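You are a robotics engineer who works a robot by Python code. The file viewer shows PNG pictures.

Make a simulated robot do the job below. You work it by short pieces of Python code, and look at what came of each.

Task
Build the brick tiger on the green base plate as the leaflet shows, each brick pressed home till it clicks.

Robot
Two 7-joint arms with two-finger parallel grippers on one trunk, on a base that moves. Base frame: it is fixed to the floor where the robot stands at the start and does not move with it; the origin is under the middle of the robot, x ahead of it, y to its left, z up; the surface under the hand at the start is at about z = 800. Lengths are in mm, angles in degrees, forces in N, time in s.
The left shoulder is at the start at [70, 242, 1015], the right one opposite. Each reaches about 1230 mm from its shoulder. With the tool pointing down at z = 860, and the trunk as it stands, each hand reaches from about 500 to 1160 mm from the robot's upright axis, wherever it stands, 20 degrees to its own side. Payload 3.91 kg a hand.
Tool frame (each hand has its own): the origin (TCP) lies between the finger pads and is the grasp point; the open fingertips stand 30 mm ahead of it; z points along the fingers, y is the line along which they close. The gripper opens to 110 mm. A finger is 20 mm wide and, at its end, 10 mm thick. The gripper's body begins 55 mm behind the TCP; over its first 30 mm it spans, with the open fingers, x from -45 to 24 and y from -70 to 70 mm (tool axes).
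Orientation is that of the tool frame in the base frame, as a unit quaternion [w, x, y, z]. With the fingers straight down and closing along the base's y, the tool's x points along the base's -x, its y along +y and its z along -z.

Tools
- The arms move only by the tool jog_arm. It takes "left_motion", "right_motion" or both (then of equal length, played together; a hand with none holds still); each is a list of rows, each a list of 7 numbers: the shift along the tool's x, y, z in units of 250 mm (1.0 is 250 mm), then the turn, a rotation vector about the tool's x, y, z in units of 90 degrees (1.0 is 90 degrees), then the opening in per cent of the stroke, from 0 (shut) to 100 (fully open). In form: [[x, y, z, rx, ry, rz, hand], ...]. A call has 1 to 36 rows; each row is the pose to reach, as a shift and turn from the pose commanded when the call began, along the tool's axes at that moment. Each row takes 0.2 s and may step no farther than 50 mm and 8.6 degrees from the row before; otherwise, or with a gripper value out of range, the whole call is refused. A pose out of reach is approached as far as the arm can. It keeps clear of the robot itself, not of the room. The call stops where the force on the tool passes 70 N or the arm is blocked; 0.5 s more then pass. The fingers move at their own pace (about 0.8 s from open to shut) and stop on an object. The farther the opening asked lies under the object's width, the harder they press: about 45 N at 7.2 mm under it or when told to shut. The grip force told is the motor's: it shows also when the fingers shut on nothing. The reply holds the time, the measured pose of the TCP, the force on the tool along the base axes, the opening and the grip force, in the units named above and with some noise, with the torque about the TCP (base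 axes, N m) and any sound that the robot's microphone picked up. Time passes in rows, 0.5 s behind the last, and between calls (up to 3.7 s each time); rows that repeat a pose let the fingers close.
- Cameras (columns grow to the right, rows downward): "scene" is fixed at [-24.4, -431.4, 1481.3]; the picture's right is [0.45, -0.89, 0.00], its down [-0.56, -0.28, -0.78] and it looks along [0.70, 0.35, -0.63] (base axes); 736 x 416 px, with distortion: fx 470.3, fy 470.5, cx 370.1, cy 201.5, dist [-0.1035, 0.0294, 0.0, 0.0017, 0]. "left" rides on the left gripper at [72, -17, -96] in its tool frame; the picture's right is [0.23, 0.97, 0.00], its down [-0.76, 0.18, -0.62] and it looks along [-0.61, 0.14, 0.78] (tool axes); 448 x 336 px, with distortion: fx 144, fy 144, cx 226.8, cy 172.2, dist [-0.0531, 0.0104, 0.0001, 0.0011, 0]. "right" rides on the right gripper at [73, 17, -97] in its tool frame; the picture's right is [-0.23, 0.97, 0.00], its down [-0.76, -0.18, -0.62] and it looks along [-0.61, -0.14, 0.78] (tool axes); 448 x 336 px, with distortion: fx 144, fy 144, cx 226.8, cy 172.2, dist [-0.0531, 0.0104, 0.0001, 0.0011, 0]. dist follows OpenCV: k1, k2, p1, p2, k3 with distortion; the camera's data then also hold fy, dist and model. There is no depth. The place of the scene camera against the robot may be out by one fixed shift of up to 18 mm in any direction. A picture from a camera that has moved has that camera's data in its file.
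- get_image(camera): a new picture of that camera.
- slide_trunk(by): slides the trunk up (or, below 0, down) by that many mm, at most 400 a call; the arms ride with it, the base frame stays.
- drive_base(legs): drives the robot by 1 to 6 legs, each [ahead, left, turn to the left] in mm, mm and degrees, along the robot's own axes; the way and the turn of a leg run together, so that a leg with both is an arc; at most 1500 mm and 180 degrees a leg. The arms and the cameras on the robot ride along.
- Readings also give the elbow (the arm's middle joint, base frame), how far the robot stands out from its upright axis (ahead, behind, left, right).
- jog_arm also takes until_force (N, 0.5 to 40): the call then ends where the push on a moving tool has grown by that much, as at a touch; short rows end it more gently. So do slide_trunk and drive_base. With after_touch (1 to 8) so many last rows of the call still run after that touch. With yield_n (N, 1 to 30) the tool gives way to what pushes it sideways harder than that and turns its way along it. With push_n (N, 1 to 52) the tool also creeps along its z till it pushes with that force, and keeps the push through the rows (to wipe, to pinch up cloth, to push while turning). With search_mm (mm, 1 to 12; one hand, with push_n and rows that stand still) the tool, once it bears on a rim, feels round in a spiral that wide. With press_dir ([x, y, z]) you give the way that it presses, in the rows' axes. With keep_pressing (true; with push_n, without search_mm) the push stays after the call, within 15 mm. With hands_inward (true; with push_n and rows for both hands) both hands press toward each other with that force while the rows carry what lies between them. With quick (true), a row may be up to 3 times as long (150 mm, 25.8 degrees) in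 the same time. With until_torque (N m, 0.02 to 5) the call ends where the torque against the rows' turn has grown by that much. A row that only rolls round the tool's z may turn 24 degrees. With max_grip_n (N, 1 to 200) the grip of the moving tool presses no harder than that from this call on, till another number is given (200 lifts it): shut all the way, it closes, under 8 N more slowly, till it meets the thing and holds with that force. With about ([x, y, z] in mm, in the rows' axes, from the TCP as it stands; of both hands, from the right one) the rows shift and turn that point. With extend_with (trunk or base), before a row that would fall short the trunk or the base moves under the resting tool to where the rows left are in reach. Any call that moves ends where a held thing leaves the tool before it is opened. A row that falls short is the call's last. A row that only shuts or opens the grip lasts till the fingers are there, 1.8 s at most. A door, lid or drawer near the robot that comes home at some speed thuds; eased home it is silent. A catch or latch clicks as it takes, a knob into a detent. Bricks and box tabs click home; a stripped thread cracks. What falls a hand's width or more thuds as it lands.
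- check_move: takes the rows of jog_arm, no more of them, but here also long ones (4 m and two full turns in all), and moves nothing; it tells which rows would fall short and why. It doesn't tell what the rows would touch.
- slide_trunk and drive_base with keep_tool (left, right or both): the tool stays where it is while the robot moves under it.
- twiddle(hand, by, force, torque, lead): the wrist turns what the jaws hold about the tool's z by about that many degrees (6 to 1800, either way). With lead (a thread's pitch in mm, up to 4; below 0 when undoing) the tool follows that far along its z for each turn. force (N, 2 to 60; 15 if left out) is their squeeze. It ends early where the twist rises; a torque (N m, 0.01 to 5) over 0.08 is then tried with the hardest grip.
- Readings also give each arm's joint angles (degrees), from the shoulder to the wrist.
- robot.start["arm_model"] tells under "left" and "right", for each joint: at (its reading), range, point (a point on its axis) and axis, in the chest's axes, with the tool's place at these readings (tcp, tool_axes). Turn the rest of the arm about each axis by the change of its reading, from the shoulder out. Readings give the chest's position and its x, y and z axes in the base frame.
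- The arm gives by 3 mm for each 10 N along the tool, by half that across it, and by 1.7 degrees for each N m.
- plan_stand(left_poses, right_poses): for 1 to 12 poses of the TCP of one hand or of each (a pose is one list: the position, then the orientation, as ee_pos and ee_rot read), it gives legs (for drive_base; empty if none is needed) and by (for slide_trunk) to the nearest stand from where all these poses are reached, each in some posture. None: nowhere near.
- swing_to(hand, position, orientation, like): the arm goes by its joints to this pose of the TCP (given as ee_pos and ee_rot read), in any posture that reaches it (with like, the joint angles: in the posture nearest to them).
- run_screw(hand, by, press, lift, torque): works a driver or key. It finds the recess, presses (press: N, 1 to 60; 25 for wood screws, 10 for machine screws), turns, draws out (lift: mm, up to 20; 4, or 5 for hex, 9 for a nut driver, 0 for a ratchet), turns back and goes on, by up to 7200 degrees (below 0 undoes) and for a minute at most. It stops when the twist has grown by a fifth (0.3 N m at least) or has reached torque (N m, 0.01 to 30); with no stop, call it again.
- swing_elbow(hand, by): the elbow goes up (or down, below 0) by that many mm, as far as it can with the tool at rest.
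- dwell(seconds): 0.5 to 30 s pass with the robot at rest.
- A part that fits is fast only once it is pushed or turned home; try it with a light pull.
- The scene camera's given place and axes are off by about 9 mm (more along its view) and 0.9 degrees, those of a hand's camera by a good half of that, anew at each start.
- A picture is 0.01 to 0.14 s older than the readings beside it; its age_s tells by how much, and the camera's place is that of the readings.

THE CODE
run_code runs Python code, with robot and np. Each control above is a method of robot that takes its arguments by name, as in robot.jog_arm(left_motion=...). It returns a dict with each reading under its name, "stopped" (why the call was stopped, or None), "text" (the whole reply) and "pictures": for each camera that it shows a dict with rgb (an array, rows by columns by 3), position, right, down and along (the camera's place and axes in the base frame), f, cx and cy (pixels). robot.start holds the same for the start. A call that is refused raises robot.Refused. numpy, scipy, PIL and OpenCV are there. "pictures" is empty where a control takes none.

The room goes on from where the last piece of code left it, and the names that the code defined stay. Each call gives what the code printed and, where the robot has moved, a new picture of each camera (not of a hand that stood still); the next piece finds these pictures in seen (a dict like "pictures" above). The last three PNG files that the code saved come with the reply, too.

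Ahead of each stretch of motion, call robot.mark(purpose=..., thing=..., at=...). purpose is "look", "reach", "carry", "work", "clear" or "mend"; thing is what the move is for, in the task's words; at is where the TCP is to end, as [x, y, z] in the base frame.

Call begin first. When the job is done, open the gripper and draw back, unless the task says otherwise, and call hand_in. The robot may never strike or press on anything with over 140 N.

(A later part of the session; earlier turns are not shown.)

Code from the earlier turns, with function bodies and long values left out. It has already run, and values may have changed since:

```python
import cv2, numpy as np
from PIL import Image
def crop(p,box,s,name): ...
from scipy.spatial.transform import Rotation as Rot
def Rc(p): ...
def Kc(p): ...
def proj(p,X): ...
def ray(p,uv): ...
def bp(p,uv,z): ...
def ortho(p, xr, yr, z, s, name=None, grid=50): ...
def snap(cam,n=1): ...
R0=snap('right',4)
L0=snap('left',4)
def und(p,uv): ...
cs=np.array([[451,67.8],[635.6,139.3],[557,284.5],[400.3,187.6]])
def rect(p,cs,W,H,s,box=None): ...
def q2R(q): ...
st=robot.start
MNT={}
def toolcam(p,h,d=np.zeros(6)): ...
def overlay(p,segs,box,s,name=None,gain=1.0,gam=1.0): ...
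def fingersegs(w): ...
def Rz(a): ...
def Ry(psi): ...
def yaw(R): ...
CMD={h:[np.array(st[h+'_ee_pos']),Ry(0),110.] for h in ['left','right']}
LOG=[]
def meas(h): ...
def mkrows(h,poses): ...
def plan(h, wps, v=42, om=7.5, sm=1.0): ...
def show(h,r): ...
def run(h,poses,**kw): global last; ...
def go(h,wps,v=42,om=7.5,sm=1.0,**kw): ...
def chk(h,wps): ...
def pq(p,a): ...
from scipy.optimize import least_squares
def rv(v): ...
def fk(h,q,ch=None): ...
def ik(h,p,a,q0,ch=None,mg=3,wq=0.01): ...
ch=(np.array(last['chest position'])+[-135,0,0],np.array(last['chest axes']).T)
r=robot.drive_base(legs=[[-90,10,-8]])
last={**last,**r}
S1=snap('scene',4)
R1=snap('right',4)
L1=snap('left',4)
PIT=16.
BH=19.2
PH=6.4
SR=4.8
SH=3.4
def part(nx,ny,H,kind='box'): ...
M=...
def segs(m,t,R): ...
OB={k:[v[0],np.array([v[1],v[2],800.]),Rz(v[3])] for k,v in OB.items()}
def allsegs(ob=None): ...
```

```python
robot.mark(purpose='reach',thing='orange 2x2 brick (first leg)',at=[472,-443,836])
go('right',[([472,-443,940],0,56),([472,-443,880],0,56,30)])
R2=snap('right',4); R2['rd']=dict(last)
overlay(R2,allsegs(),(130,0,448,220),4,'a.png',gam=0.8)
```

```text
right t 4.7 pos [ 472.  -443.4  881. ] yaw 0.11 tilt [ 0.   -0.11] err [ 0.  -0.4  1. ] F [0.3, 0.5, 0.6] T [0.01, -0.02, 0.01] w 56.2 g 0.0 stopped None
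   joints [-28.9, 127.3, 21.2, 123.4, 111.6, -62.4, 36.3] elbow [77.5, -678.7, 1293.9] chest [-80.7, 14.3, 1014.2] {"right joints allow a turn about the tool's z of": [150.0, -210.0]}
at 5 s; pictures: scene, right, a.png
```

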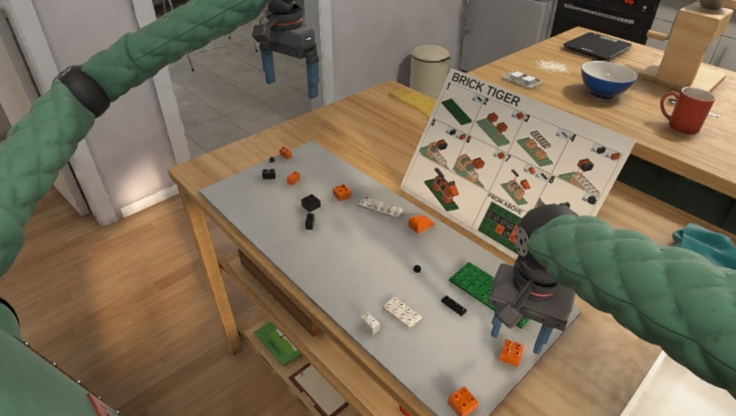

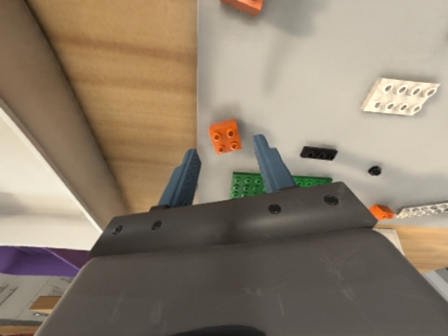

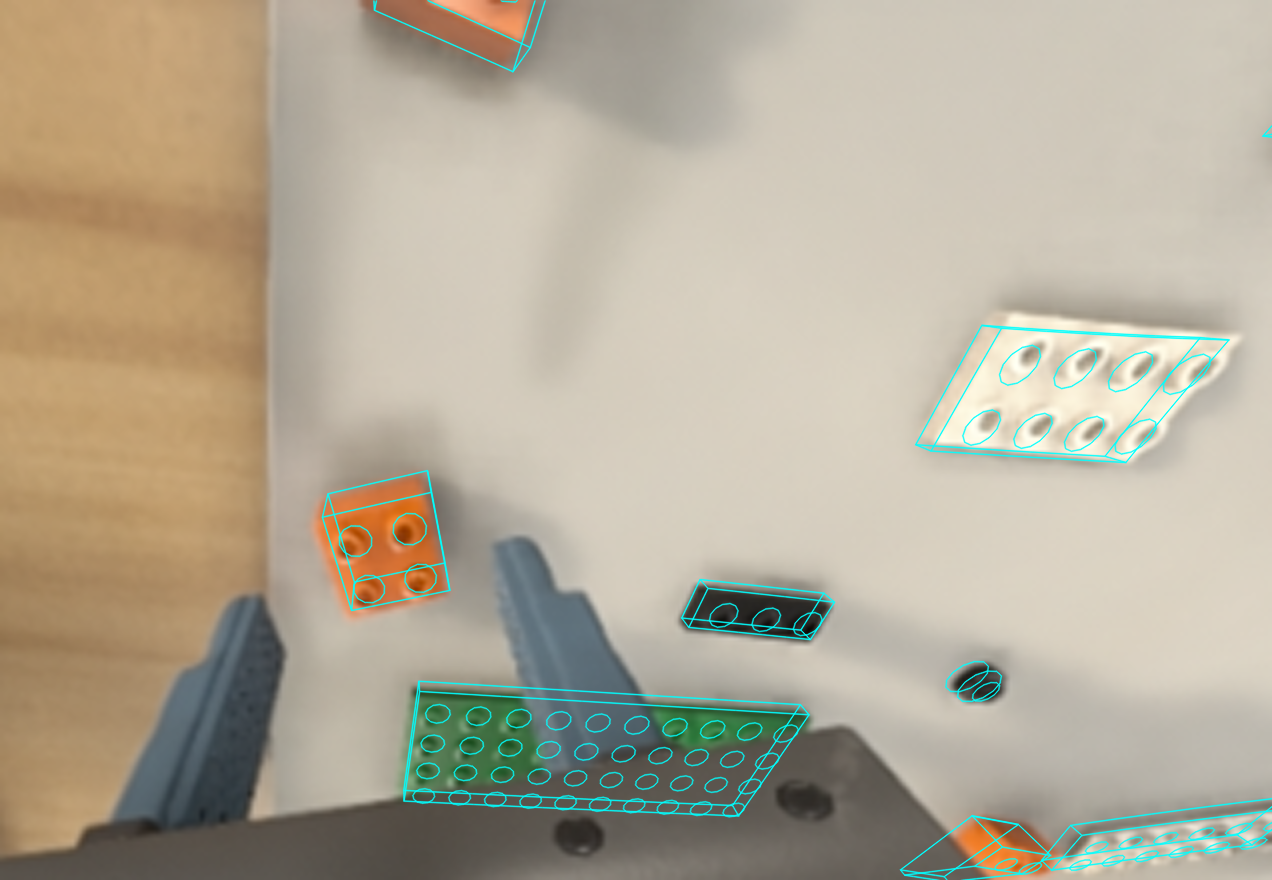

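```python
import time
HR=3.0
def cyl(o,d,cx,cy,r):
    ox=o[0]-cx;oy=o[1]-cy; A=d[:,0]**2+d[:,1]**2+1e-12; B=ox*d[:,0]+oy*d[:,1]; C=ox*ox+oy*oy-r*r
    D=B*B-A*C; s=np.sqrt(np.maximum(D,0)); return (-B-s)/A,(-B+s)/A,D>0
NL=16
def cast(m,t,R,o,d):
    m=M[m]; o=R.T@(o-t); d=d@R; n=len(d); H=m['H']; cs_=np.zeros((n,2),np.float32)
    if m['pl'] is not None:
        N=np.array([p[0] for p in m['pl']],float); c=np.array([p[1] for p in m['pl']],float)
        dn=d@N.T; dn[np.abs(dn)<1e-9]=1e-9; tt=(c-N@o)/dn
        te=np.where(dn<0,tt,-1e9); lab=te.argmax(1); T=te.max(1); T[T>np.where(dn>0,tt,1e9).min(1)]=np.inf
    else:
        t1,t2,ok=cyl(o,d,0,0,m['a']); ta=(H-o[2])/d[:,2]; tb=-o[2]/d[:,2]; T=np.maximum(t1,ta); lab=np.where(t1>ta,0,4); T[~ok|(T>np.minimum(t2,tb))]=np.inf
    if len(m['studs']):
        S=m['studs']; ta=(H+SH-o[2])/d[:,2]; tb=(H-o[2])/d[:,2]; tm=(ta+tb)/2
        cc=[np.clip(np.round((o[i]+tm*d[:,i]-S[0,i])/PIT)*PIT+S[0,i],S[:,i].min(),S[:,i].max()) for i in(0,1)]
        t1,t2,ok=cyl(o,d,cc[0],cc[1],SR); Ts=np.maximum(t1,ta); hit=ok&(Ts<np.minimum(t2,tb))
        u1,u2,ok2=cyl(o,d,cc[0],cc[1],HR); hole=ok2&(u1<ta)&(u2>ta)
        l=np.where(t1>ta,7,np.where(hole,np.where(u2<tb,10,14),13)); tq=np.where(hole,u2,t1)
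        T=np.where(hit,Ts,T); lab=np.where(hit,l,lab)
        for i in(0,1): cs_[:,i]=(o[i]+tq*d[:,i]-cc[i])/SR
    return T,lab,cs_
YCC=np.array([[.299,.587,.114],[-.169,-.331,.5],[.5,-.419,-.081]])
_rc={}
def camrays(p,ss):
    k=(p['f'],ss)
    if k not in _rc:
        Hh,Ww=p['rgb'].shape[:2]; U,V=np.meshgrid(np.arange(Ww*ss),np.arange(Hh*ss))
        u=(U+((V*2+U//ss*0)%ss+.5)/ss)/ss-.5; v=(V+((U*2)%ss+.5)/ss)/ss-.5
        n=und(p,np.stack([u,v],-1).reshape(-1,2)); _rc[k]=np.c_[n,np.ones(len(n))].reshape(Hh*ss,Ww*ss,3)
    return _rc[k]
def render(p,obs,box,ss=3,sil=False):
    x0,y0,x1,y1=box; h=y1-y0;w=x1-x0
    d=camrays(p,ss)[y0*ss:y1*ss,x0*ss:x1*ss].reshape(-1,3)@Rc(p)
    res=[cast(*ob,p['position'],d) for ob in obs]; TT=np.array([r[0] for r in res]); TT[TT<0]=np.inf; k=TT.argmin(0); hit=np.isfinite(TT.min(0))
    ii=np.where(hit)[0]; k=k[ii]; pix=(ii//(w*ss)//ss)*w+(ii%(w*ss))//ss
    if sil: return np.bincount(k*h*w+pix,minlength=len(obs)*h*w).reshape(-1,h,w).astype(np.float32)/ss/ss
    lab=np.array([r[1] for r in res])[k,ii]; c=np.array([r[2] for r in res])[k,ii]; n=len(obs)*NL*h*w
    id_=(k*NL+lab)*h*w+pix; Bs=np.bincount(id_,minlength=n).astype(float); sd=(lab==7)|(lab==10)
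    for j in(0,1): Bs+=np.bincount(id_[sd]+(j+1)*h*w,c[sd,j],minlength=n)
    return (Bs.reshape(-1,h,w)/ss/ss).astype(np.float32)
def bbox(p,obs,mg):
    uv=proj(p,np.concatenate([s for ob in obs for s in segs(*ob)])); Hh,Ww=p['rgb'].shape[:2]
    return (int(max(uv[:,0].min()-mg,0)),int(max(uv[:,1].min()-mg,0)),int(min(uv[:,0].max()+mg+2,Ww)),int(min(uv[:,1].max()+mg+2,Hh)))
def mv(obs,x,c):
    dR=rv(np.radians(x[3:])); return [[m,dR@(t-c)+c+x[:3],dR@R] for m,t,R in obs]
def fit(p,obs,dof=(0,1,5),others=(),mask=None,it=8,sig=(0.65,1.0),cw=2.0,mg=4,dbg=None,c=None,coarse=True):
    c=obs[0][1].copy() if c is None else c; x=np.zeros(6); dof=list(dof); others=list(others)
    for itn in range(it):
        cur=mv(obs,x,c); ex=1.5 if (coarse and itn<3) else 0; m_=mg+(3 if ex else 0); box=bbox(p,cur,m_+3); x0,y0,x1,y1=box
        sl=render(p,cur+others,box,sil=True); s0=sl[:len(obs)].sum(0); sa=sl.sum(0)
        W=cv2.dilate((s0>0).astype(np.uint8),cv2.getStructuringElement(2,(2*m_+1,2*m_+1)))>0
        if mask is not None: W&=~(cv2.dilate(mask.astype(np.uint8),np.ones((5,5) if ex else (1,1)))>0)[y0:y1,x0:x1]
        I=(p['rgb'].astype(np.float32)@YCC.T.astype(np.float32))
        if ex: I=cv2.GaussianBlur(I,(0,0),ex)
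        I=I[y0:y1,x0:x1][W]
        U,V=np.meshgrid(np.linspace(-1,1,x1-x0),np.linspace(-1,1,y1-y0)); U=U[W];V=V[W]
        pol=np.stack([U**i*V**j for i in range(4) for j in range(4-i)],1)
        def basis(xx,keep=None):
            B=render(p,mv(obs,xx,c)+others,box); Bo=B.reshape(-1,NL,*B.shape[1:]); so=Bo[:,[0,1,2,3,4,5,6,7,10,13,14]].sum(1)
            if keep is None: keep=np.abs(B[:,W]).sum(1)>1.5
            out=[]
            for s in sig:
                g=lambda a:cv2.GaussianBlur(a,(0,0),np.hypot(s,ex))[W]
                S_=np.stack([g(a) for a in so],1)
                out.append(np.c_[np.stack([g(b) for b in B[keep]],1),S_*10,S_*U[:,None]*.3,S_*V[:,None]*.3,(1-S_.sum(1))[:,None]*pol*np.r_[10,[.5]*9]])
            return out,keep
        B0,keep=basis(x); w=np.ones((len(U),3))
        for _ in range(3):
            co=[]
            for j in range(3):
                A=B0[min(j,1)]; co.append(np.linalg.solve(A.T@(A*w[:,j:j+1])+.3*np.eye(A.shape[1]),A.T@(I[:,j]*w[:,j])))
            pred=lambda B:np.stack([B[min(j,1)]@co[j] for j in range(3)],1)
            r=I-pred(B0); sc=np.maximum(1.48*np.median(np.abs(r),0),[3,1.5,1.5])*2.5; w=1/np.sqrt(1+(r/sc)**2)
        dist=np.linalg.norm(c-p['position'])/p['f']; J=[]
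        for k in dof:
            e=np.zeros(6); e[k]=.35*dist if k<3 else 1.0
            Jk=(pred(basis(x+e,keep)[0])-pred(basis(x-e,keep)[0]))/(2*e[k])
            for j in range(3):
                A=B0[min(j,1)]; Jk[:,j]-=A@np.linalg.solve(A.T@(A*w[:,j:j+1])+.3*np.eye(A.shape[1]),A.T@(Jk[:,j]*w[:,j]))
            J.append(Jk)
        sw=np.sqrt(w)*[1,cw,cw]; J=np.stack([(j*sw).ravel() for j in J],1); rr=(r*sw).ravel()
        Hs=J.T@J+1e-3*np.eye(len(dof)); dx=np.linalg.solve(Hs,J.T@rr); x[dof]+=np.clip(dx,-4,4)
        if not ex and np.abs(dx).max()<.03: break
    sd=np.sqrt(np.diag(np.linalg.inv(Hs))*np.mean(rr**2))*3
    if dbg:
        a=p['rgb'][y0:y1,x0:x1].astype(np.float32); b=a*0; b[W]=pred(B0)@np.linalg.inv(YCC).T; s=max(2,int(700/(x1-x0)))
        Image.fromarray(cv2.resize(np.clip(np.hstack([a,b]),0,255).astype(np.uint8),None,fx=s,fy=s,interpolation=cv2.INTER_CUBIC)).save(dbg)
    return mv(obs,x,c),x,sd.round(2),round(float(np.sqrt(np.mean(rr**2))),2)
def oyaw(R): return np.degrees(np.arctan2(R[1,0],R[0,0]))
def gmask(p,h,fing=True):
    im=cv2.GaussianBlur(p['rgb'].astype(np.float32),(0,0),.7); m=np.zeros(im.shape[:2],np.uint8)
    if fing: m[(im[...,2]>im[...,0]+6)&(im[...,2]>im[...,1]-1)]=1; m[:110]=0
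    pts={'right':[(0,336),(92,248),(111,215),(322,182),(351,176),(382,212),(448,300),(448,336)],'left':[(40,336),(97,210),(116,179),(140,186),(324,213),(390,336)]}[h]
    cv2.fillPoly(m,[np.int32(pts)],1); return cv2.dilate(m,np.ones((5,5)))>0
t0=time.time()
for SH in (3.2,3.8,4.5):
  for HR in (2.6,3.2):
    o,x,sd,e=fit(R2,[OB['A']],mask=gmask(R2,'right')); o2,x2,sd2,e2=fit(R2,[OB['x2']],(0,1,2,5)); print(SH,HR,x.round(2),sd,e,x2.round(2),sd2,e2)
SH=3.6;HR=3
fit(R2,[OB['A']],mask=gmask(R2,'right'),dbg='a.png');fit(R2,[OB['x2']],(0,1,2,5),dbg='b.png')
print(time.time()-t0)
```

```text
3.2 2.6 [ 1.61 -2.51  0.    0.    0.    2.03] [0.07 0.07 0.22] 6.06 [-3.91 -4.52  6.52  0.    0.   -2.04] [0.08 0.18 0.16 0.08] 6.12
3.2 3.2 [ 1.61 -2.5   0.    0.    0.    2.21] [0.06 0.06 0.21] 6.01 [-4.01 -4.73  6.44  0.    0.   -2.07] [0.08 0.18 0.16 0.08] 6.14
3.8 2.6 [ 1.59 -2.48  0.    0.    0.    2.01] [0.07 0.07 0.22] 6.02 [-3.69 -4.03  5.61  0.    0.   -2.06] [0.07 0.16 0.15 0.07] 5.88
3.8 3.2 [ 1.59 -2.51  0.    0.    0.    2.06] [0.06 0.06 0.2 ] 5.94 [-3.98 -4.79  6.09  0.    0.   -2.06] [0.07 0.17 0.15 0.07] 5.96
4.5 2.6 [ 1.52 -2.47  0.    0.    0.    1.96] [0.07 0.07 0.22] 5.95 [-3.9  -4.67  5.54  0.    0.   -2.08] [0.07 0.15 0.14 0.07] 5.75
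4.5 3.2 [ 1.51 -2.47  0.    0.    0.    2.03] [0.06 0.06 0.22] 5.88 [-3.8  -4.43  5.25  0.    0.   -2.09] [0.07 0.17 0.15 0.07] 5.98
7.838056564331055
at 5 s; pictures: a.png, b.png
```

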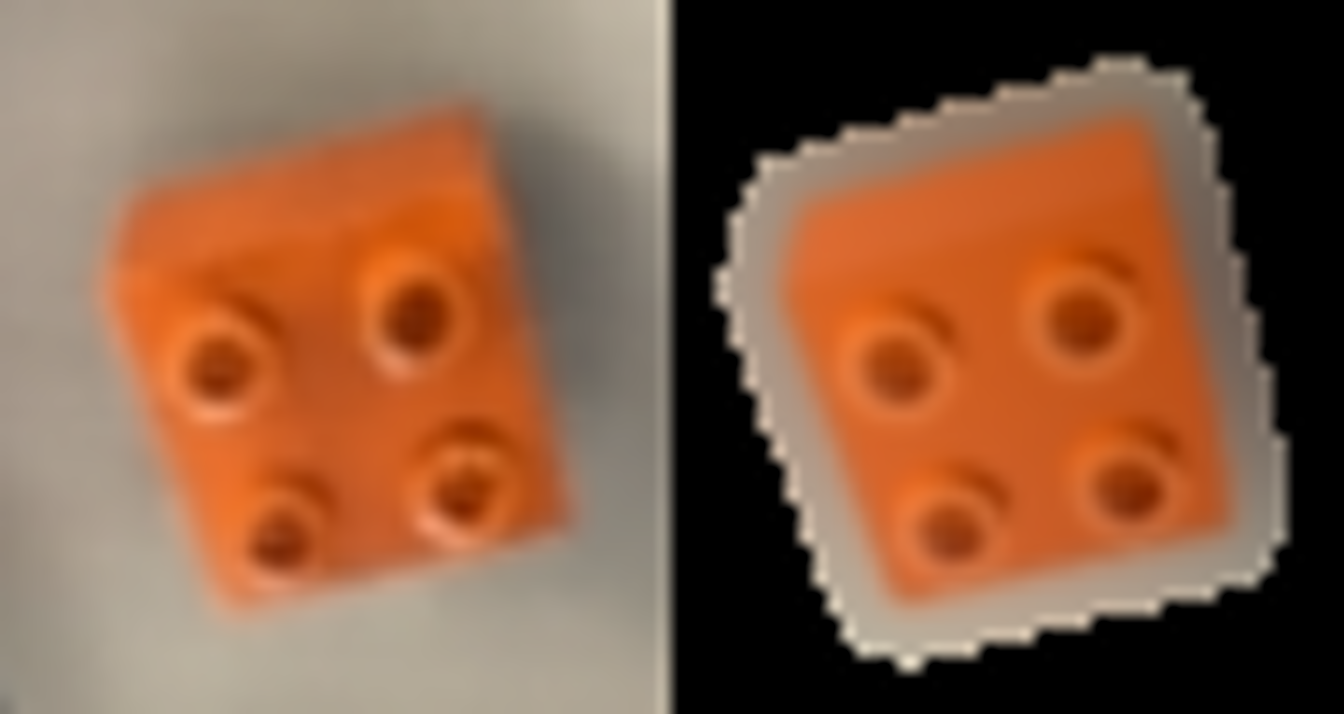

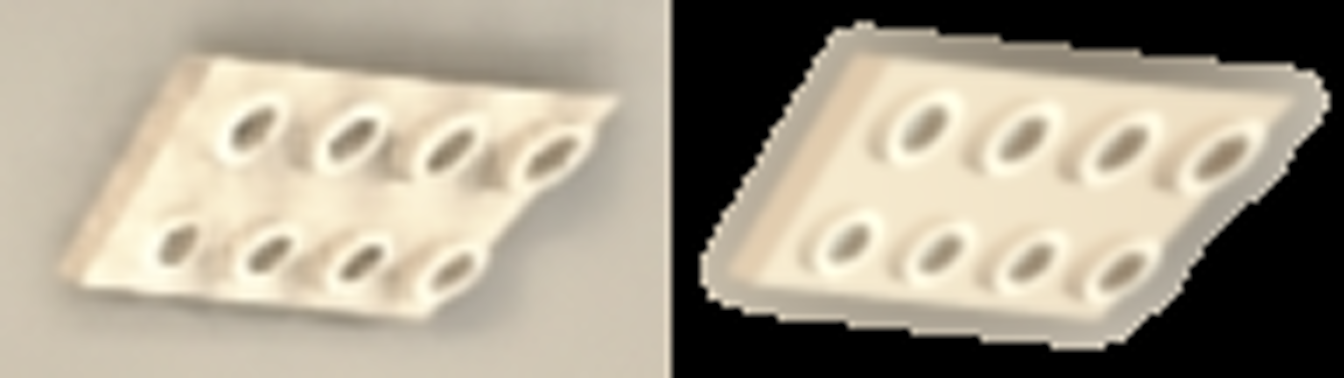

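```python
SH=4.4;HR=2.8;SR=4.7
M=dict(base=part(10,4,PH),b22=part(2,2,BH),b12=part(1,2,BH),p62=part(6,2,PH),p42=part(4,2,PH),p31=part(3,1,PH),rnd=part(1,1,PH,'round'),slope=part(3,2,BH,'slope'))
VIEWS={}
def keypts(m,t,R):
    q=M[m]
    if m=='rnd': return np.array([[0,0,q['H']]])+t
    return np.array([[sx*q['a']*.7,sy*q['b']*.7,q['H']*.7] for sx in(-1,1) for sy in(-1,1)])@R.T+t
def addview(name,p,cam,keys,pc=None,verbose=True):
    pc=pc or p; ms={}
    for k in keys:
        o,x,sd,e=fit(pc,[OB[k]],(0,1,2,5) if k in('base','W','x2') else ((0,1) if k[0]=='e' else (0,1,5)),mask=None if cam=='scene' else gmask(p,cam),it=10)
        ms[k]=proj(pc,keypts(*o[0]))
        if verbose: print(name,k,o[0][1].round(1),round(oyaw(o[0][2]),1),sd,e)
    VIEWS[name]=(p,cam,ms)
addview('S1',S1,'scene',list(OB))
addview('R0',R0,'right',['base','A','T','e1','S','W','C'])
addview('R1',R1,'right',['base','A','B','T','e1','S','W','C','x2','x3'])
addview('R2',R2,'right',['A','T','e1','x2'])
addview('L0',L0,'left',['W','C','o1','o2','k2','e2'])
addview('L1',L1,'left',['W','C','o1','o2','k2','e2','k1','x1','S','e1'])
```

```text
S1 base [ 586.7 -379.1  801.3] -108.1 [0.21 0.07 0.22 0.04] 3.93
S1 A [ 471.  -441.9  800. ] 1.8 [0.08 0.07 0.2 ] 4.41
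S1 B [ 351.9 -396.8  800. ] -29.7 [0.06 0.05 0.18] 3.93
S1 C [720.5  19.9 800. ] -30.5 [0.15 0.12 0.33] 3.92
S1 W [726.6 -77.7 793.7] -90.7 [0.85 0.5  0.77 0.42] 4.71
S1 o1 [717.3 154.2 800. ] -92.7 [0.16 0.12 0.55] 2.63
S1 k1 [600.2  31.6 800. ] -66.3 [0.25 0.21 0.6 ] 4.69
S1 o2 [803.  237.6 800. ] -17.5 [0.33 0.29 0.97] 4.53
S1 k2 [703.9 218.5 800. ] 32.7 [0.14 0.16 0.58] 2.45
S1 S [ 708.9 -184.3  800. ] -26.5 [0.13 0.12 0.41] 4.17
S1 T [ 526.8 -321.6  800. ] -109.7 [0.08 0.1  0.2 ] 3.84
S1 e1 [ 581.  -227.3  800. ] 0.0 [0.17 0.12] 3.7
S1 e2 [766.3 255.8 800. ] 0.0 [0.55 0.46] 4.37
S1 x1 [654.5  64.1 800. ] -21.7 [0.15 0.14 0.42] 4.35
S1 x2 [ 470.7 -243.5  800.7] -107.8 [0.21 0.12 0.29 0.16] 3.68
S1 x3 [ 420.5 -205.7  800. ] -21.4 [0.1  0.12 0.37] 3.19
R0 base [ 586.  -381.6  801.2] -107.6 [0.04 0.06 0.22 0.04] 3.37
R0 A [ 468.5 -445.2  800. ] 2.3 [0.09 0.1  0.29] 4.31
R0 T [ 524.8 -325.1  800. ] -109.4 [0.07 0.1  0.14] 3.32
R0 e1 [ 578.2 -230.3  800. ] 0.0 [0.07 0.12] 2.71
R0 S [ 705.4 -185.1  800. ] -24.8 [0.12 0.12 0.3 ] 3.83
R0 W [713.8 -85.2 804.1] -89.9 [0.51 0.89 0.99 0.26] 4.24
R0 C [715.6  18.7 800. ] -30.4 [0.11 0.14 0.38] 4.59
R1 base [ 588.1 -380.8  803. ] -107.6 [0.19 0.15 0.3  0.06] 3.18
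R1 A [ 472.  -444.1  800. ] 2.3 [0.12 0.1  0.38] 3.67
R1 B [ 351.9 -400.3  800. ] -29.5 [0.08 0.1  0.29] 4.38
R1 T [ 527.5 -323.6  800. ] -108.7 [0.09 0.1  0.16] 2.79
R1 e1 [ 581.5 -228.8  800. ] 0.0 [0.14 0.16] 3.24
R1 S [ 710.2 -183.2  800. ] -25.4 [0.16 0.17 0.46] 3.89
R1 W [717.6 -83.3 803.5] -89.0 [0.92 1.09 1.11 0.35] 3.8
R1 C [720.   21.5 800. ] -30.0 [0.18 0.2  0.48] 5.24
R1 x2 [ 471.  -244.9  799. ] -107.1 [0.15 0.35 0.55 0.19] 3.72
R1 x3 [ 419.1 -208.5  800. ] -22.8 [0.1  0.15 0.33] 3.77
R2 A [ 473.5 -445.5  800. ] 2.1 [0.07 0.06 0.21] 5.94
R2 T [ 530.1 -321.6  800. ] -108.8 [0.05 0.06 0.12] 3.81
R2 e1 [ 585.2 -224.4  800. ] 0.0 [0.09 0.1 ] 3.74
R2 x2 [ 469.1 -248.5  805.6] -107.0 [0.07 0.17 0.15 0.07] 5.79
L0 W [723.1 -82.7 796.6] -90.2 [0.07 0.23 0.28 0.09] 5.14
L0 C [723.8  18.7 800. ] -30.5 [0.09 0.08 0.29] 4.57
L0 o1 [719.7 150.2 800. ] -92.5 [0.12 0.13 0.5 ] 4.28
L0 o2 [803.5 233.  800. ] -16.0 [0.22 0.29 0.71] 4.0
L0 k2 [706.1 213.5 800. ] 31.8 [0.12 0.13 0.45] 3.97
L0 e2 [768.3 250.9 800. ] 0.0 [0.21 0.2 ] 3.59
L1 W [723.7 -82.  801. ] -90.3 [0.17 0.26 0.42 0.15] 4.17
L1 C [724.3  16.6 800. ] -30.5 [0.15 0.16 0.51] 5.01
L1 o1 [719.5 147.5 800. ] -92.6 [0.17 0.15 0.49] 3.21
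L1 o2 [803.7 230.8 800. ] -16.4 [0.26 0.3  1.04] 4.13
L1 k2 [706.2 210.5 800. ] 33.2 [0.1  0.13 0.52] 2.99
L1 e2 [768.4 248.7 800. ] 0.0 [0.31 0.29] 3.92
L1 k1 [605.1  27.2 800. ] -65.0 [0.1  0.1  0.37] 3.92
L1 x1 [658.6  60.1 800. ] -20.5 [0.1  0.1  0.33] 4.01
L1 S [ 713.8 -184.1  800. ] -28.0 [0.13 0.11 0.34] 5.03
L1 e1 [ 588.7 -225.8  800. ] 0.0 [0.09 0.11] 5.91
at 5 s; pictures: none, as the robot has not moved
```

```python
def zoom(p,box,s,gam=.7,sg=()):
    im=overlay(p,sg,box,s,gam=gam); x0,y0,x1,y1=box
    for x in range((x0+4)//5*5,x1,5):
        c=int((x-x0+.5)*s); cv2.line(im,(c,0),(c,8),(255,0,0),1)
        if x%10==0: cv2.putText(im,str(x),(c-12,20),0,.4,(255,0,0),1)
        for y in range((y0+4)//5*5,y1,5): cv2.circle(im,(c,int((y-y0+.5)*s)),1,(255,0,0),-1)
    for y in range((y0+9)//10*10,y1,10): cv2.putText(im,str(y),(0,int((y-y0+.5)*s)+4),0,.4,(255,0,0),1)
    return im
a=np.hstack([zoom(R1,(145,148,185,198),10),zoom(R1,(272,122,312,172),10),zoom(R2,(170,142,210,192),10),zoom(R2,(245,128,285,178),10)])
b=np.hstack([zoom(L0,(145,128,185,178),10),zoom(L0,(262,152,302,202),10),zoom(L1,(145,128,185,178),10),zoom(L1,(262,152,302,202),10)])
Image.fromarray(np.vstack([a,b])).save('a.png')
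def blob(p,uv,r=7):
    g=p['rgb'].mean(2); u,v=map(int,np.round(uv)); U,V=np.meshgrid(np.arange(u-r-2,u+r+3),np.arange(v-r,v+r+1)); z=g[V,U]
    def f(x):
        du=U-x[0];dv=V-x[1]; q=np.sqrt((du*x[2]+dv*x[3])**2+(dv*x[4])**2); m=1/(1+np.exp((q-1)*9))
        return ((x[5]+x[6]*du+x[7]*dv+x[9]*dv*dv)*(1-m)+x[8]*m-z).ravel()
    return least_squares(f,[*uv,.2,0,.2,60,0,0,20,0],loss='soft_l1',f_scale=4).x[:2]
SCR={'right':np.array([blob(R1,u) for u in [(117,229.5),(156,225),(274.5,208.5),(331,199.5)]]),'left':np.array([blob(L1,u) for u in [(141,203),(186.5,210),(284.5,224),(318,228)]])}
print(SCR, np.array([blob(R2,u) for u in SCR['right']]))
```

```text
code15:16: RuntimeWarning: overflow encountered in exp
  du=U-x[0];dv=V-x[1]; q=np.sqrt((du*x[2]+dv*x[3])**2+(dv*x[4])**2); m=1/(1+np.exp((q-1)*9))
{'right': array([[117.42309629, 229.38596364],
       [156.37118188, 225.05480183],
       [274.2681191 , 208.47073897],
       [330.54808699, 199.65829101]]), 'left': array([[141.06462372, 202.57323297],
       [186.56394992, 209.9851536 ],
       [284.50256085, 223.75330002],
       [317.99627052, 227.97998029]])} [[123.49047187 231.49710428]
 [158.02445095 225.00540579]
 [274.28296337 208.48198848]
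 [330.62907473 199.74975538]]
at 5 s; pictures: a.png
```

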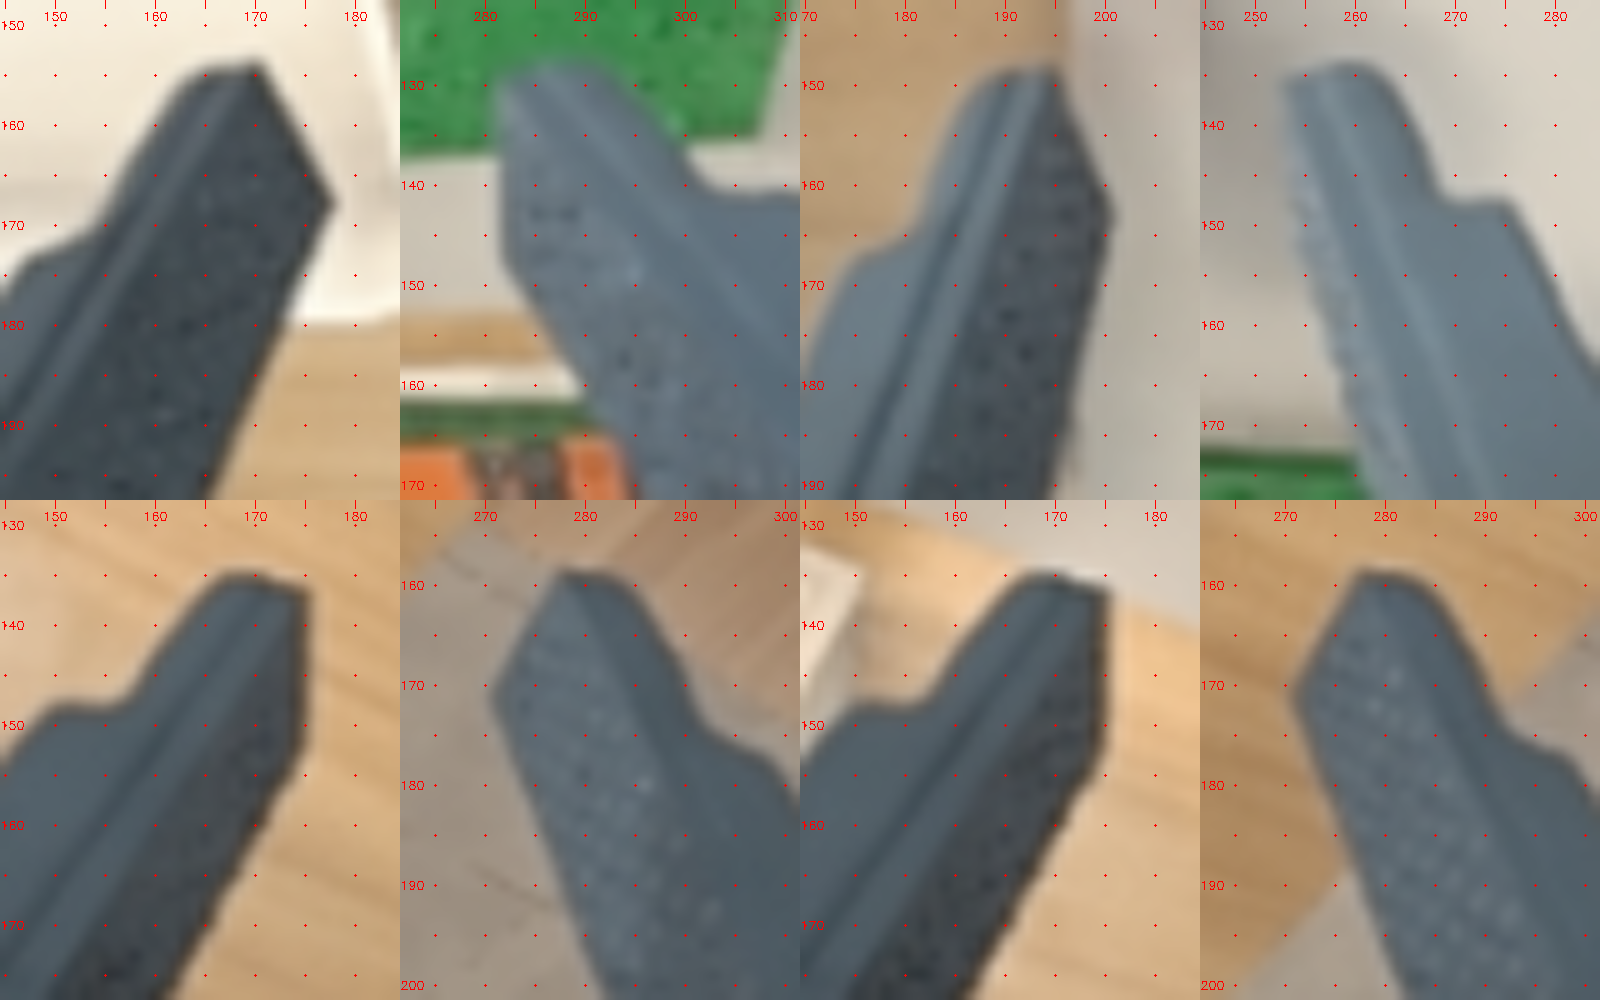

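```python
FING=[('right',-55,(170.6,153.6),(178.4,168.0),(165.6,197.3)),('right',55,(280.9,128.6),(281.6,147.7),(297.3,171.3)),
('right',-28.1,(195.0,147.8),(201.0,162.8),(194.9,191.3)),('right',28.1,(252.6,135.1),(253.8,152.5),(261.6,177.3)),
('left',-55,(175.6,136.6),(175.3,153.3),(160.8,177.3)),('left',55,(277.4,158.2),(270.5,171.2),(282.2,201.3))]
def mnt_from(rs):
    for h in ['left','right']:
        a=[];b=[]
        for r in rs:
            if h in r['pictures']:
                R=q2R(r[h+'_ee_rot']); c=r['pictures'][h]; a.append(R.T@(c['position']-r[h+'_ee_pos'])); b.append(Rc(c)@R)
        u,s_,vt=np.linalg.svd(np.mean(b,0)); MNT[h]=(np.mean(a,0),u@vt); print(h,np.mean(a,0).round(2),np.std(a,0).round(2),len(a))
RDRV=r
mnt_from([st,RDRV]+[r for h,r in LOG])
def toolpose(p,h):
    t,R=MNT[h]; u,s_,vt=np.linalg.svd(Rc(p).T@R); Rt=u@vt; return p['position']-Rt@t,Rt
def corr(p,h,d=None,e=np.zeros(6)):
    d=CAL[h] if d is None else d; q=dict(p)
    if h=='scene':
        q['position']=p['position']+d[:3]; q['right'],q['down'],q['along']=Rc(p)@rv(np.radians(d[3:])).T; return q
    tp,Rt=toolpose(p,h); Rt=rv(np.radians(e[3:]))@Rt; tp=tp+e[:3]; t,R=MNT[h]
    q['position']=tp+Rt@(t+d[:3]); q['right'],q['down'],q['along']=R@rv(np.radians(d[3:])).T@Rt.T; q['tp']=tp;q['tR']=Rt; return q
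CAL=dict(left=np.zeros(6),right=np.zeros(6),scene=np.zeros(6))
GEO=np.array([10,0,30,24,-62,25,50.,800]); VE={}; OB0={k:list(v) for k,v in OB.items()}; ZPRI=(800,10)
def ba(sp=.7,sr=.15):
    global GEO,ZT
    ks=list(OB0); vs=[v for v in VIEWS if VIEWS[v][1]!='scene']
    x0=np.r_[CAL['left'],CAL['right'],CAL['scene'],GEO,np.ravel([[*OB0[k][1][:2],oyaw(OB0[k][2])] for k in ks]),np.ravel([VE.get(v,np.zeros(6)) for v in vs])]
    def un(x):
        o=x[26:26+3*len(ks)].reshape(-1,3)
        return dict(left=x[:6],right=x[6:12],scene=x[12:18]),x[18:26],{k:[OB0[k][0],np.r_[o[i,:2],x[25]],rv([0,0,np.radians(o[i,2])])] for i,k in enumerate(ks)},dict(zip(vs,x[26+3*len(ks):].reshape(-1,6)))
    def f(x,pr=False):
        cal,g,ob,ve=un(x); r=[cal['left']/[4,4,4,.4,.4,.4],cal['right']/[4,4,4,.4,.4,.4],cal['scene']/[10,10,10,.7,.7,.7],(g[:3]-[10,0,30])/[1,.5,.7],[(g[7]-ZPRI[0])/ZPRI[1]],(x-x0)*1e-3]
        for v,(p,cam,ms) in VIEWS.items():
            q=corr(p,cam,cal[cam],ve.get(v))
            if cam!='scene': r.append(ve[v]/(np.array([sp,sp,sp,sr,sr,sr])*(3 if v[1:]=='0' else 1)))
            e=proj(q,np.concatenate([keypts(*ob[k]) for k in ms]))-np.concatenate(list(ms.values())); r.append(e.ravel()/.25)
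            if pr: print(v,'rms %.2f'%e.std(),ve[v].round(2) if v in ve else '')
        tc={h:toolcam(R0,h,cal[h]) for h in('left','right')}
        for h,y,a,b,c in FING:
            y=y+np.sign(y)*g[1]; u=proj(tc[h],[[g[0],y,g[2]],[-g[0],y,g[2]],[-g[0],y,-15]]); n=u[2]-u[1]; n=np.array([n[1],-n[0]])/np.linalg.norm(n)
            e=np.r_[u[0]-a,u[1]-b,n@(c-u[1])]; r.append(e/.45)
            if pr=='all': print(h,y,e.round(2))
        for h in tc:
            e=(proj(tc[h],[[g[3],y,g[4]] for y in(-g[6],-g[5],g[5],g[6])])-SCR[h]).ravel(); r.append(e/.4)
            if pr=='all': print(h,e.round(2))
        return np.concatenate(r)
    s=least_squares(f,x0,loss='soft_l1',f_scale=1.5,max_nfev=40); cal,GEO,ob,ve=un(s.x); CAL.update(cal); OB0.update(ob); VE.update(ve); ZT=GEO[7]
    f(s.x,'all' if len(vs)<7 else True); sd=np.sqrt(np.diag(np.linalg.inv(s.jac.T@s.jac)))
    for i,h in enumerate(['left','right','scene']): print(h,CAL[h].round(2),sd[6*i:6*i+6].round(2))
    print(GEO.round(2),sd[18:26].round(2))
np.set_printoptions(suppress=True,linewidth=160)
ba(); OB.update({k:list(v) for k,v in OB0.items()})
for k,v in OB.items(): print(k,v[1].round(1),round(oyaw(v[2]),1))
```

```text
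left [ 72.39 -17.71 -95.59] [0. 0. 0.] 1
right [ 73.7   17.89 -95.86] [0. 0. 0.] 1
S1 rms 0.11 
R0 rms 0.13 [ 2.17 -0.07  0.43 -0.06  0.13  0.17]
R1 rms 0.10 [ 0.14 -0.23  0.24 -0.14  0.08  0.2 ]
R2 rms 0.22 [-1.78 -0.14 -0.91 -0.15  0.02 -0.03]
L0 rms 0.07 [-0.22  0.54 -0.37 -0.03 -0.22  0.15]
L1 rms 0.11 [ 0.69  0.36  0.49 -0.04 -0.   -0.02]
right -54.89104921522022 [-0.14 -0.41 -0.05 -0.2   0.12]
right 54.89104921522022 [ 0.73  0.64  0.1  -0.4   0.57]
right -27.99104921522022 [ 0.3  -0.14  0.64  0.3  -0.04]
right 27.99104921522022 [-0.41  0.28  0.72  0.11 -0.28]
left -54.89104921522022 [-0.04 -0.24 -0.17 -0.81 -0.72]
left 54.89104921522022 [ 0.37 -0.04  0.15  0.17 -0.02]
left [-0.13  0.27 -0.06 -0.05 -0.13 -0.13 -0.04 -0.1 ]
right [-0.02  0.05 -0.19 -0.36 -0.06  0.06 -0.03  0.16]
left [ 6.75 -1.95 -7.13 -0.02  0.38 -0.38] [0.68 0.38 1.15 0.11 0.19 0.13]
right [-4.95 -0.4   0.33 -0.19  0.31  0.02] [0.59 0.33 1.12 0.1  0.15 0.12]
scene [ 2.49 -5.32 -3.13 -0.22 -0.27  0.54] [1.43 1.67 2.05 0.07 0.11 0.11]
[  9.46  -0.11  30.12  21.5  -61.49  24.95  45.42 803.19] [0.17 0.32 0.69 0.57 1.02 0.32 0.56 1.37]
base [ 589.8 -381.4  803.2] -107.5
A [ 473.5 -445.   803.2] 2.3
B [ 354.6 -401.5  803.2] -29.2
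C [717.2  15.8 803.2] -30.0
W [717.4 -84.1 803.2] -89.7
o1 [711.8 148.4 803.2] -92.0
k1 [596.6  25.8 803.2] -65.1
o2 [795.9 232.5 803.2] -16.0
k2 [697.6 211.9 803.2] 32.9
S [ 707.8 -186.7  803.2] -26.1
T [ 528.6 -325.1  803.2] -109.2
e1 [ 581.7 -230.9  803.2] 0.0
e2 [760.  250.3 803.2] 0.0
x1 [650.6  59.1 803.2] -20.4
x2 [ 471.9 -247.9  803.2] -107.1
x3 [ 420.7 -211.2  803.2] -22.1
at 5 s; pictures: none, as the robot has not moved
```

```python
SN=[]
def look(h,n=4):
    p=snap(h,n); p['rd']={k:v for k,v in last.items() if k!='pictures'}; SN.append((h,p)); q=corr(p,h); q['raw']=p; q['mask']=gmask(p,h); return q
def pr(n,o,*a): print(n,o[1].round(2),'yaw %.2f'%oyaw(o[2]),'tilt',np.degrees([-o[2][1,2],o[2][0,2]]).round(2),*a)
q=corr(R2,'right'); SN.append(('right',R2))
o,x,sd,e=fit(q,[['b22',np.array([475,-445,804.]),Rz(2)]],mask=gmask(R2,'right')); pr('A',o[0],sd,e)
g=np.r_[o[0][1][:2],841.5]; a=oyaw(o[0][2])
def hold(h,w,n=1,**kw): return run(h,[(CMD[h][0],CMD[h][1],w)]*n,**kw)
robot.mark(purpose='reach',thing='orange 2x2 brick (first leg)',at=g.tolist())
go('right',[(g,a,56)],v=18)
hold('right',0)
Q3=look('right')
o,x,sd,e=fit(Q3,o,(0,1,2,5),mask=Q3['mask'],dbg='b.png'); pr('A',o[0],sd,e); print(Q3['tp'],Q3['tR'].T@(o[0][1]-Q3['tp']))
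overlay(Q3,segs(*o[0]),(180,110,280,190),10,'a.png',gam=0.8)
```

```text
A [ 475.39 -444.55  804.  ] yaw 2.11 tilt [-0.  0.] [0.05 0.05 0.17] 5.22
right t 5.9 pos [ 474.3 -444.   844.4] yaw 2.29 tilt [-0.12  0.11] err [-1.1  0.6  2.9] F [0.4, -0.5, 0.0] T [0.03, -0.03, 0.01] w 56.2 g 0.1 stopped None
   joints [-32.7, 127.7, 20.8, 123.2, 108.7, -59.4, 35.4] elbow [95.5, -678.6, 1281.8] chest [-80.5, 14.2, 1014.2] {"right joints allow a turn about the tool's z of": [150.0, -210.0]}
right t 6.7 pos [ 474.1 -443.8  843.8] yaw 2.29 tilt [-0.34 -0.01] err [-1.3  0.8  2.3] F [0.0, 0.6, 0.2] T [-0.01, 0.03, 0.02] w 30.6 g 44.9 stopped None
   joints [-32.6, 127.8, 20.7, 123.3, 108.4, -59.4, 35.7] elbow [97.0, -676.2, 1284.5] chest [-80.5, 14.2, 1014.3] {'left_mean force': [-0.31, 0.2, 0.01], 'right_mean force': [0.13, -0.02, -0.06], "right joints allow a turn about the tool's z of": [150.0, -210.0]}
A [ 475.36 -446.01  804.19] yaw 2.66 tilt [-0.  0.] [0.19 0.12 0.36 0.28] 9.4
[ 474.43981786 -444.81520679  845.86543606] [-0.74882904 -0.96220166 41.6800174 ]
at 7 s; pictures: scene, right, b.png, a.png
```

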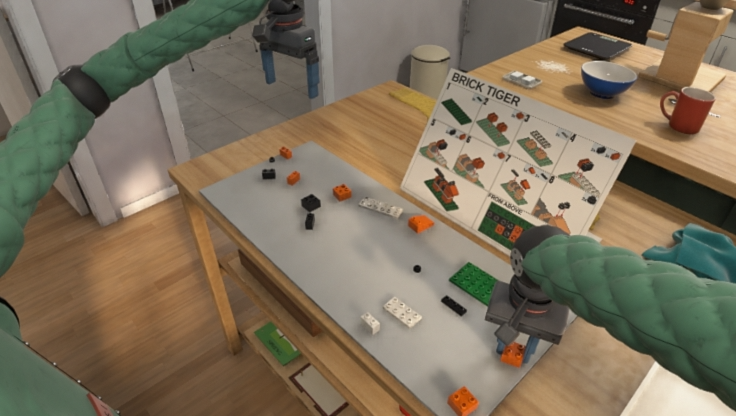

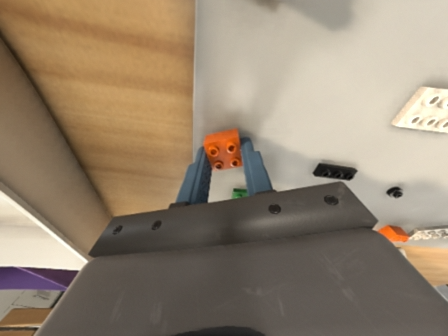

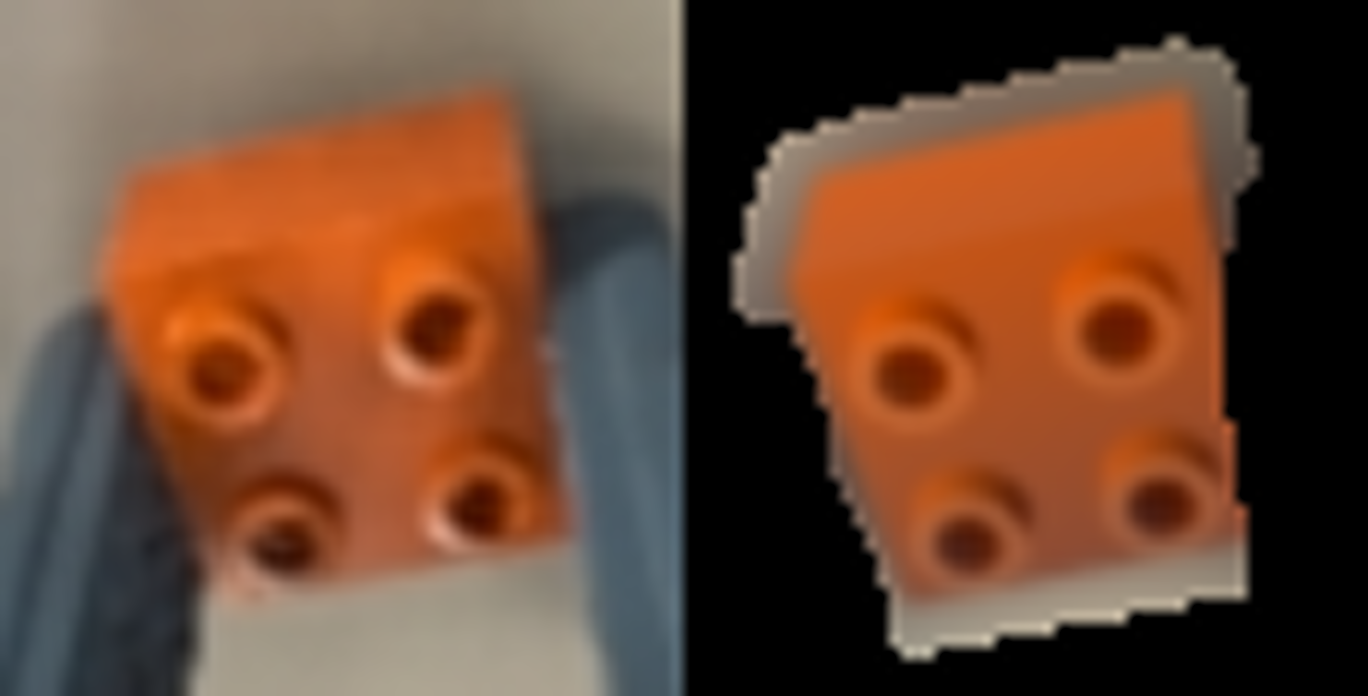

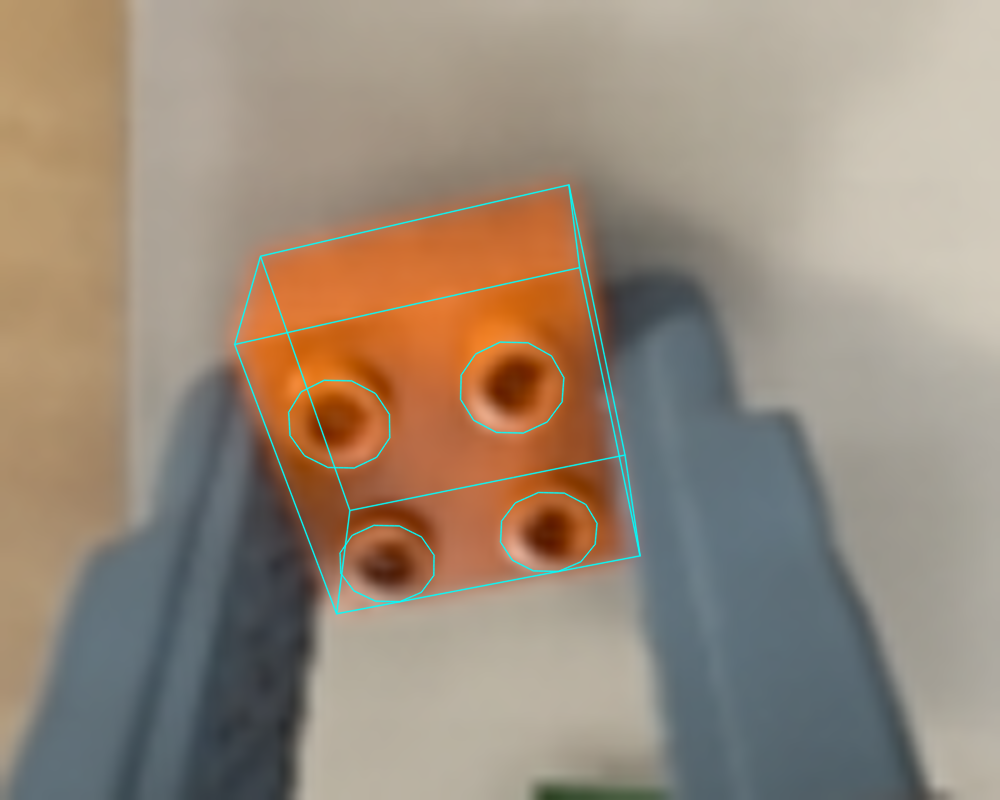

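```python
for p,h,rd in [(R0,'right',st),(L0,'left',st),(R1,'right',RDRV),(L1,'left',RDRV)]: p['rd']=rd; SN.append((h,p))
NOM=dict(left=np.array([72,-17,-96.]),right=np.array([73,17,-97.]))
def remount():
    for h in NOM:
        a=[];b=[]
        for hh,c in SN:
            if hh!=h: continue
            r=c['rd']; R=q2R(r[h+'_ee_rot']); a.append(R.T@(c['position']-r[h+'_ee_pos'])); b.append(Rc(c)@R)
        u,s_,vt=np.linalg.svd(np.mean(b,0)); t=np.clip(np.mean(a,0),NOM[h]-.4,NOM[h]+.4); CAL[h][:3]+=MNT[h][0]-t; MNT[h]=(t,u@vt)
        print(h,np.mean(a,0).round(2),np.std(a,0).round(2),len(a),np.std([np.degrees(Rot.from_matrix(x.T@MNT[h][1]).as_rotvec()) for x in b],0).round(2))
remount()
addview('R3',Q3['raw'],'right',['T','e1','x2'],Q3)
ba(1.0); OB.update({k:list(v) for k,v in OB0.items()})
for h,p in SN: tp,R=toolpose(p,h); print(h,tp.round(2),p['rd'][h+'_ee_pos'],round(yaw(R),2),np.degrees(R[:2,2]).round(2))
pr('base',OB['base'])
```

```text
left [ 72.31 -17.55 -95.71] [0.08 0.16 0.12] 2 [0.03 0.02 0.08]
right [ 73.16  17.68 -97.42] [0.74 0.49 0.92] 4 [0.07 0.09 0.04]
R3 T [ 532.8 -321.7  803.2] -109.8 [0.04 0.04 0.1 ] 3.07
R3 e1 [ 587.3 -225.9  803.2] 0.0 [0.14 0.14] 5.59
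R3 x2 [ 472.7 -249.7  804.9] -107.4 [0.16 0.34 0.29 0.2 ] 8.96
S1 rms 0.11 
R0 rms 0.12 [ 3.41  0.05  1.06 -0.08  0.18  0.17]
R1 rms 0.12 [ 0.5  -0.17  0.5  -0.19 -0.02  0.2 ]
R2 rms 0.23 [-1.15  0.16 -0.45 -0.21 -0.12 -0.01]
L0 rms 0.07 [ 0.05  1.41 -0.57 -0.02 -0.28  0.16]
L1 rms 0.11 [1.24 0.93 0.33 0.   0.01 0.01]
R3 rms 0.41 [-1.03 -1.11 -0.41  0.25  1.1  -0.11]
right -54.91161813068133 [-0.16 -0.36 -0.07 -0.16  0.09]
right 54.91161813068133 [ 0.63  0.58  0.03 -0.48  0.54]
right -28.011618130681335 [ 0.25 -0.11  0.61  0.32 -0.03]
right 28.011618130681335 [-0.47  0.25  0.67  0.06 -0.3 ]
left -54.91161813068133 [-0.09 -0.26 -0.24 -0.83 -0.63]
left 54.91161813068133 [ 0.29 -0.    0.07  0.2   0.04]
left [-0.14  0.25 -0.01 -0.06 -0.08 -0.11 -0.02 -0.07]
right [ 0.02  0.21 -0.14 -0.26 -0.03 -0.01 -0.06  0.03]
left [ 6.71 -2.33 -7.2  -0.07  0.47 -0.35] [0.68 0.38 1.16 0.11 0.2  0.13]
right [-4.43  0.05  1.67 -0.26  0.39  0.04] [0.58 0.33 1.12 0.1  0.15 0.12]
scene [ 2.42 -5.32 -5.49 -0.17 -0.34  0.57] [1.46 1.74 2.09 0.08 0.11 0.12]
[  9.46  -0.09  30.08  21.53 -61.68  24.93  45.38 802.56] [0.17 0.33 0.69 0.56 1.02 0.32 0.55 1.35]
right [ 471.59 -443.12  881.68] [472.0, -443.4, 881.0] 0.08 [0.01 0.11]
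right [ 473.79 -444.33  844.25] [474.1, -443.8, 843.8] 2.25 [ 0.12 -0.36]
right [ 616.66 -434.57 1107.89] [617.3, -435.1, 1109.5] 0.03 [-0.06  0.11]
left [ 771.92  215.43 1086.46] [772.0, 215.8, 1086.6] -0.08 [-0.13  0.14]
right [ 460.68 -500.58 1108.86] [459.2, -501.2, 1108.3] -8.1 [-0.06  0.15]
left [ 705.19  122.05 1085.74] [705.1, 122.0, 1085.6] -8.07 [-0.21  0.1 ]
base [ 589.68 -380.53  802.56] yaw -107.48 tilt [0. 0.]
at 7 s; pictures: none, as the robot has not moved
```

```python
q2=corr(R2,'right'); q3=corr(Q3['raw'],'right')
for H in (5.5,6.4,7.3,8.2,9.6):
    M['t1']=part(4,2,H); M['t2']=part(3,1,H); M['t3']=part(1,1,H,'round'); M['t4']=part(10,4,H)
    out=[]
    for q_,m,k in[(q2,'t1','x2'),(q3,'t1','x2'),(q3,'t2','T'),(q3,'t3','e1'),(corr(S1,'scene'),'t4','base')]:
        o,x,sd,e=fit(q_,[[m,*OB[k][1:]]],(0,1,2,5) if k!='e1' else (0,1),it=12); out.append((x[:3].round(1).tolist(),e))
    print(H,out)
overlay(q3,allsegs(),(300,75,448,250),8,'a.png',gam=.7)
```

```text
5.5 [([0.7, -0.8, 3.0], 5.82), ([0.8, -0.6, 1.4], 9.04), ([2.2, 2.0, 1.0], 4.17), ([4.8, 4.9, 0.0], 3.34), ([-0.5, -0.3, 1.1], 3.66)]
6.4 [([0.9, -0.4, 1.7], 5.83), ([0.9, 0.5, 2.3], 5.81), ([3.9, 3.4, -1.3], 4.49), ([4.3, 4.4, 0.0], 4.05), ([1.6, 0.0, -1.9], 3.81)]
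7.3 [([0.9, -0.3, 0.8], 5.93), ([0.9, 0.5, 1.4], 6.16), ([6.0, 5.1, -4.0], 4.94), ([4.2, 4.3, 0.0], 5.17), ([2.2, -0.0, -3.1], 4.12)]
8.2 [([0.9, -0.3, -0.1], 6.02), ([0.9, 0.4, 0.6], 6.47), ([8.0, 6.9, -6.8], 5.55), ([4.3, 4.4, 0.0], 5.53), ([5.6, 0.2, -7.5], 4.43)]
9.6 [([0.7, -0.8, -1.1], 6.14), ([0.8, 0.2, -0.8], 6.73), ([9.4, 8.4, -9.5], 6.8), ([4.1, 4.3, 0.0], 6.4), ([4.0, 0.3, -6.9], 4.93)]
at 7 s; pictures: a.png
```

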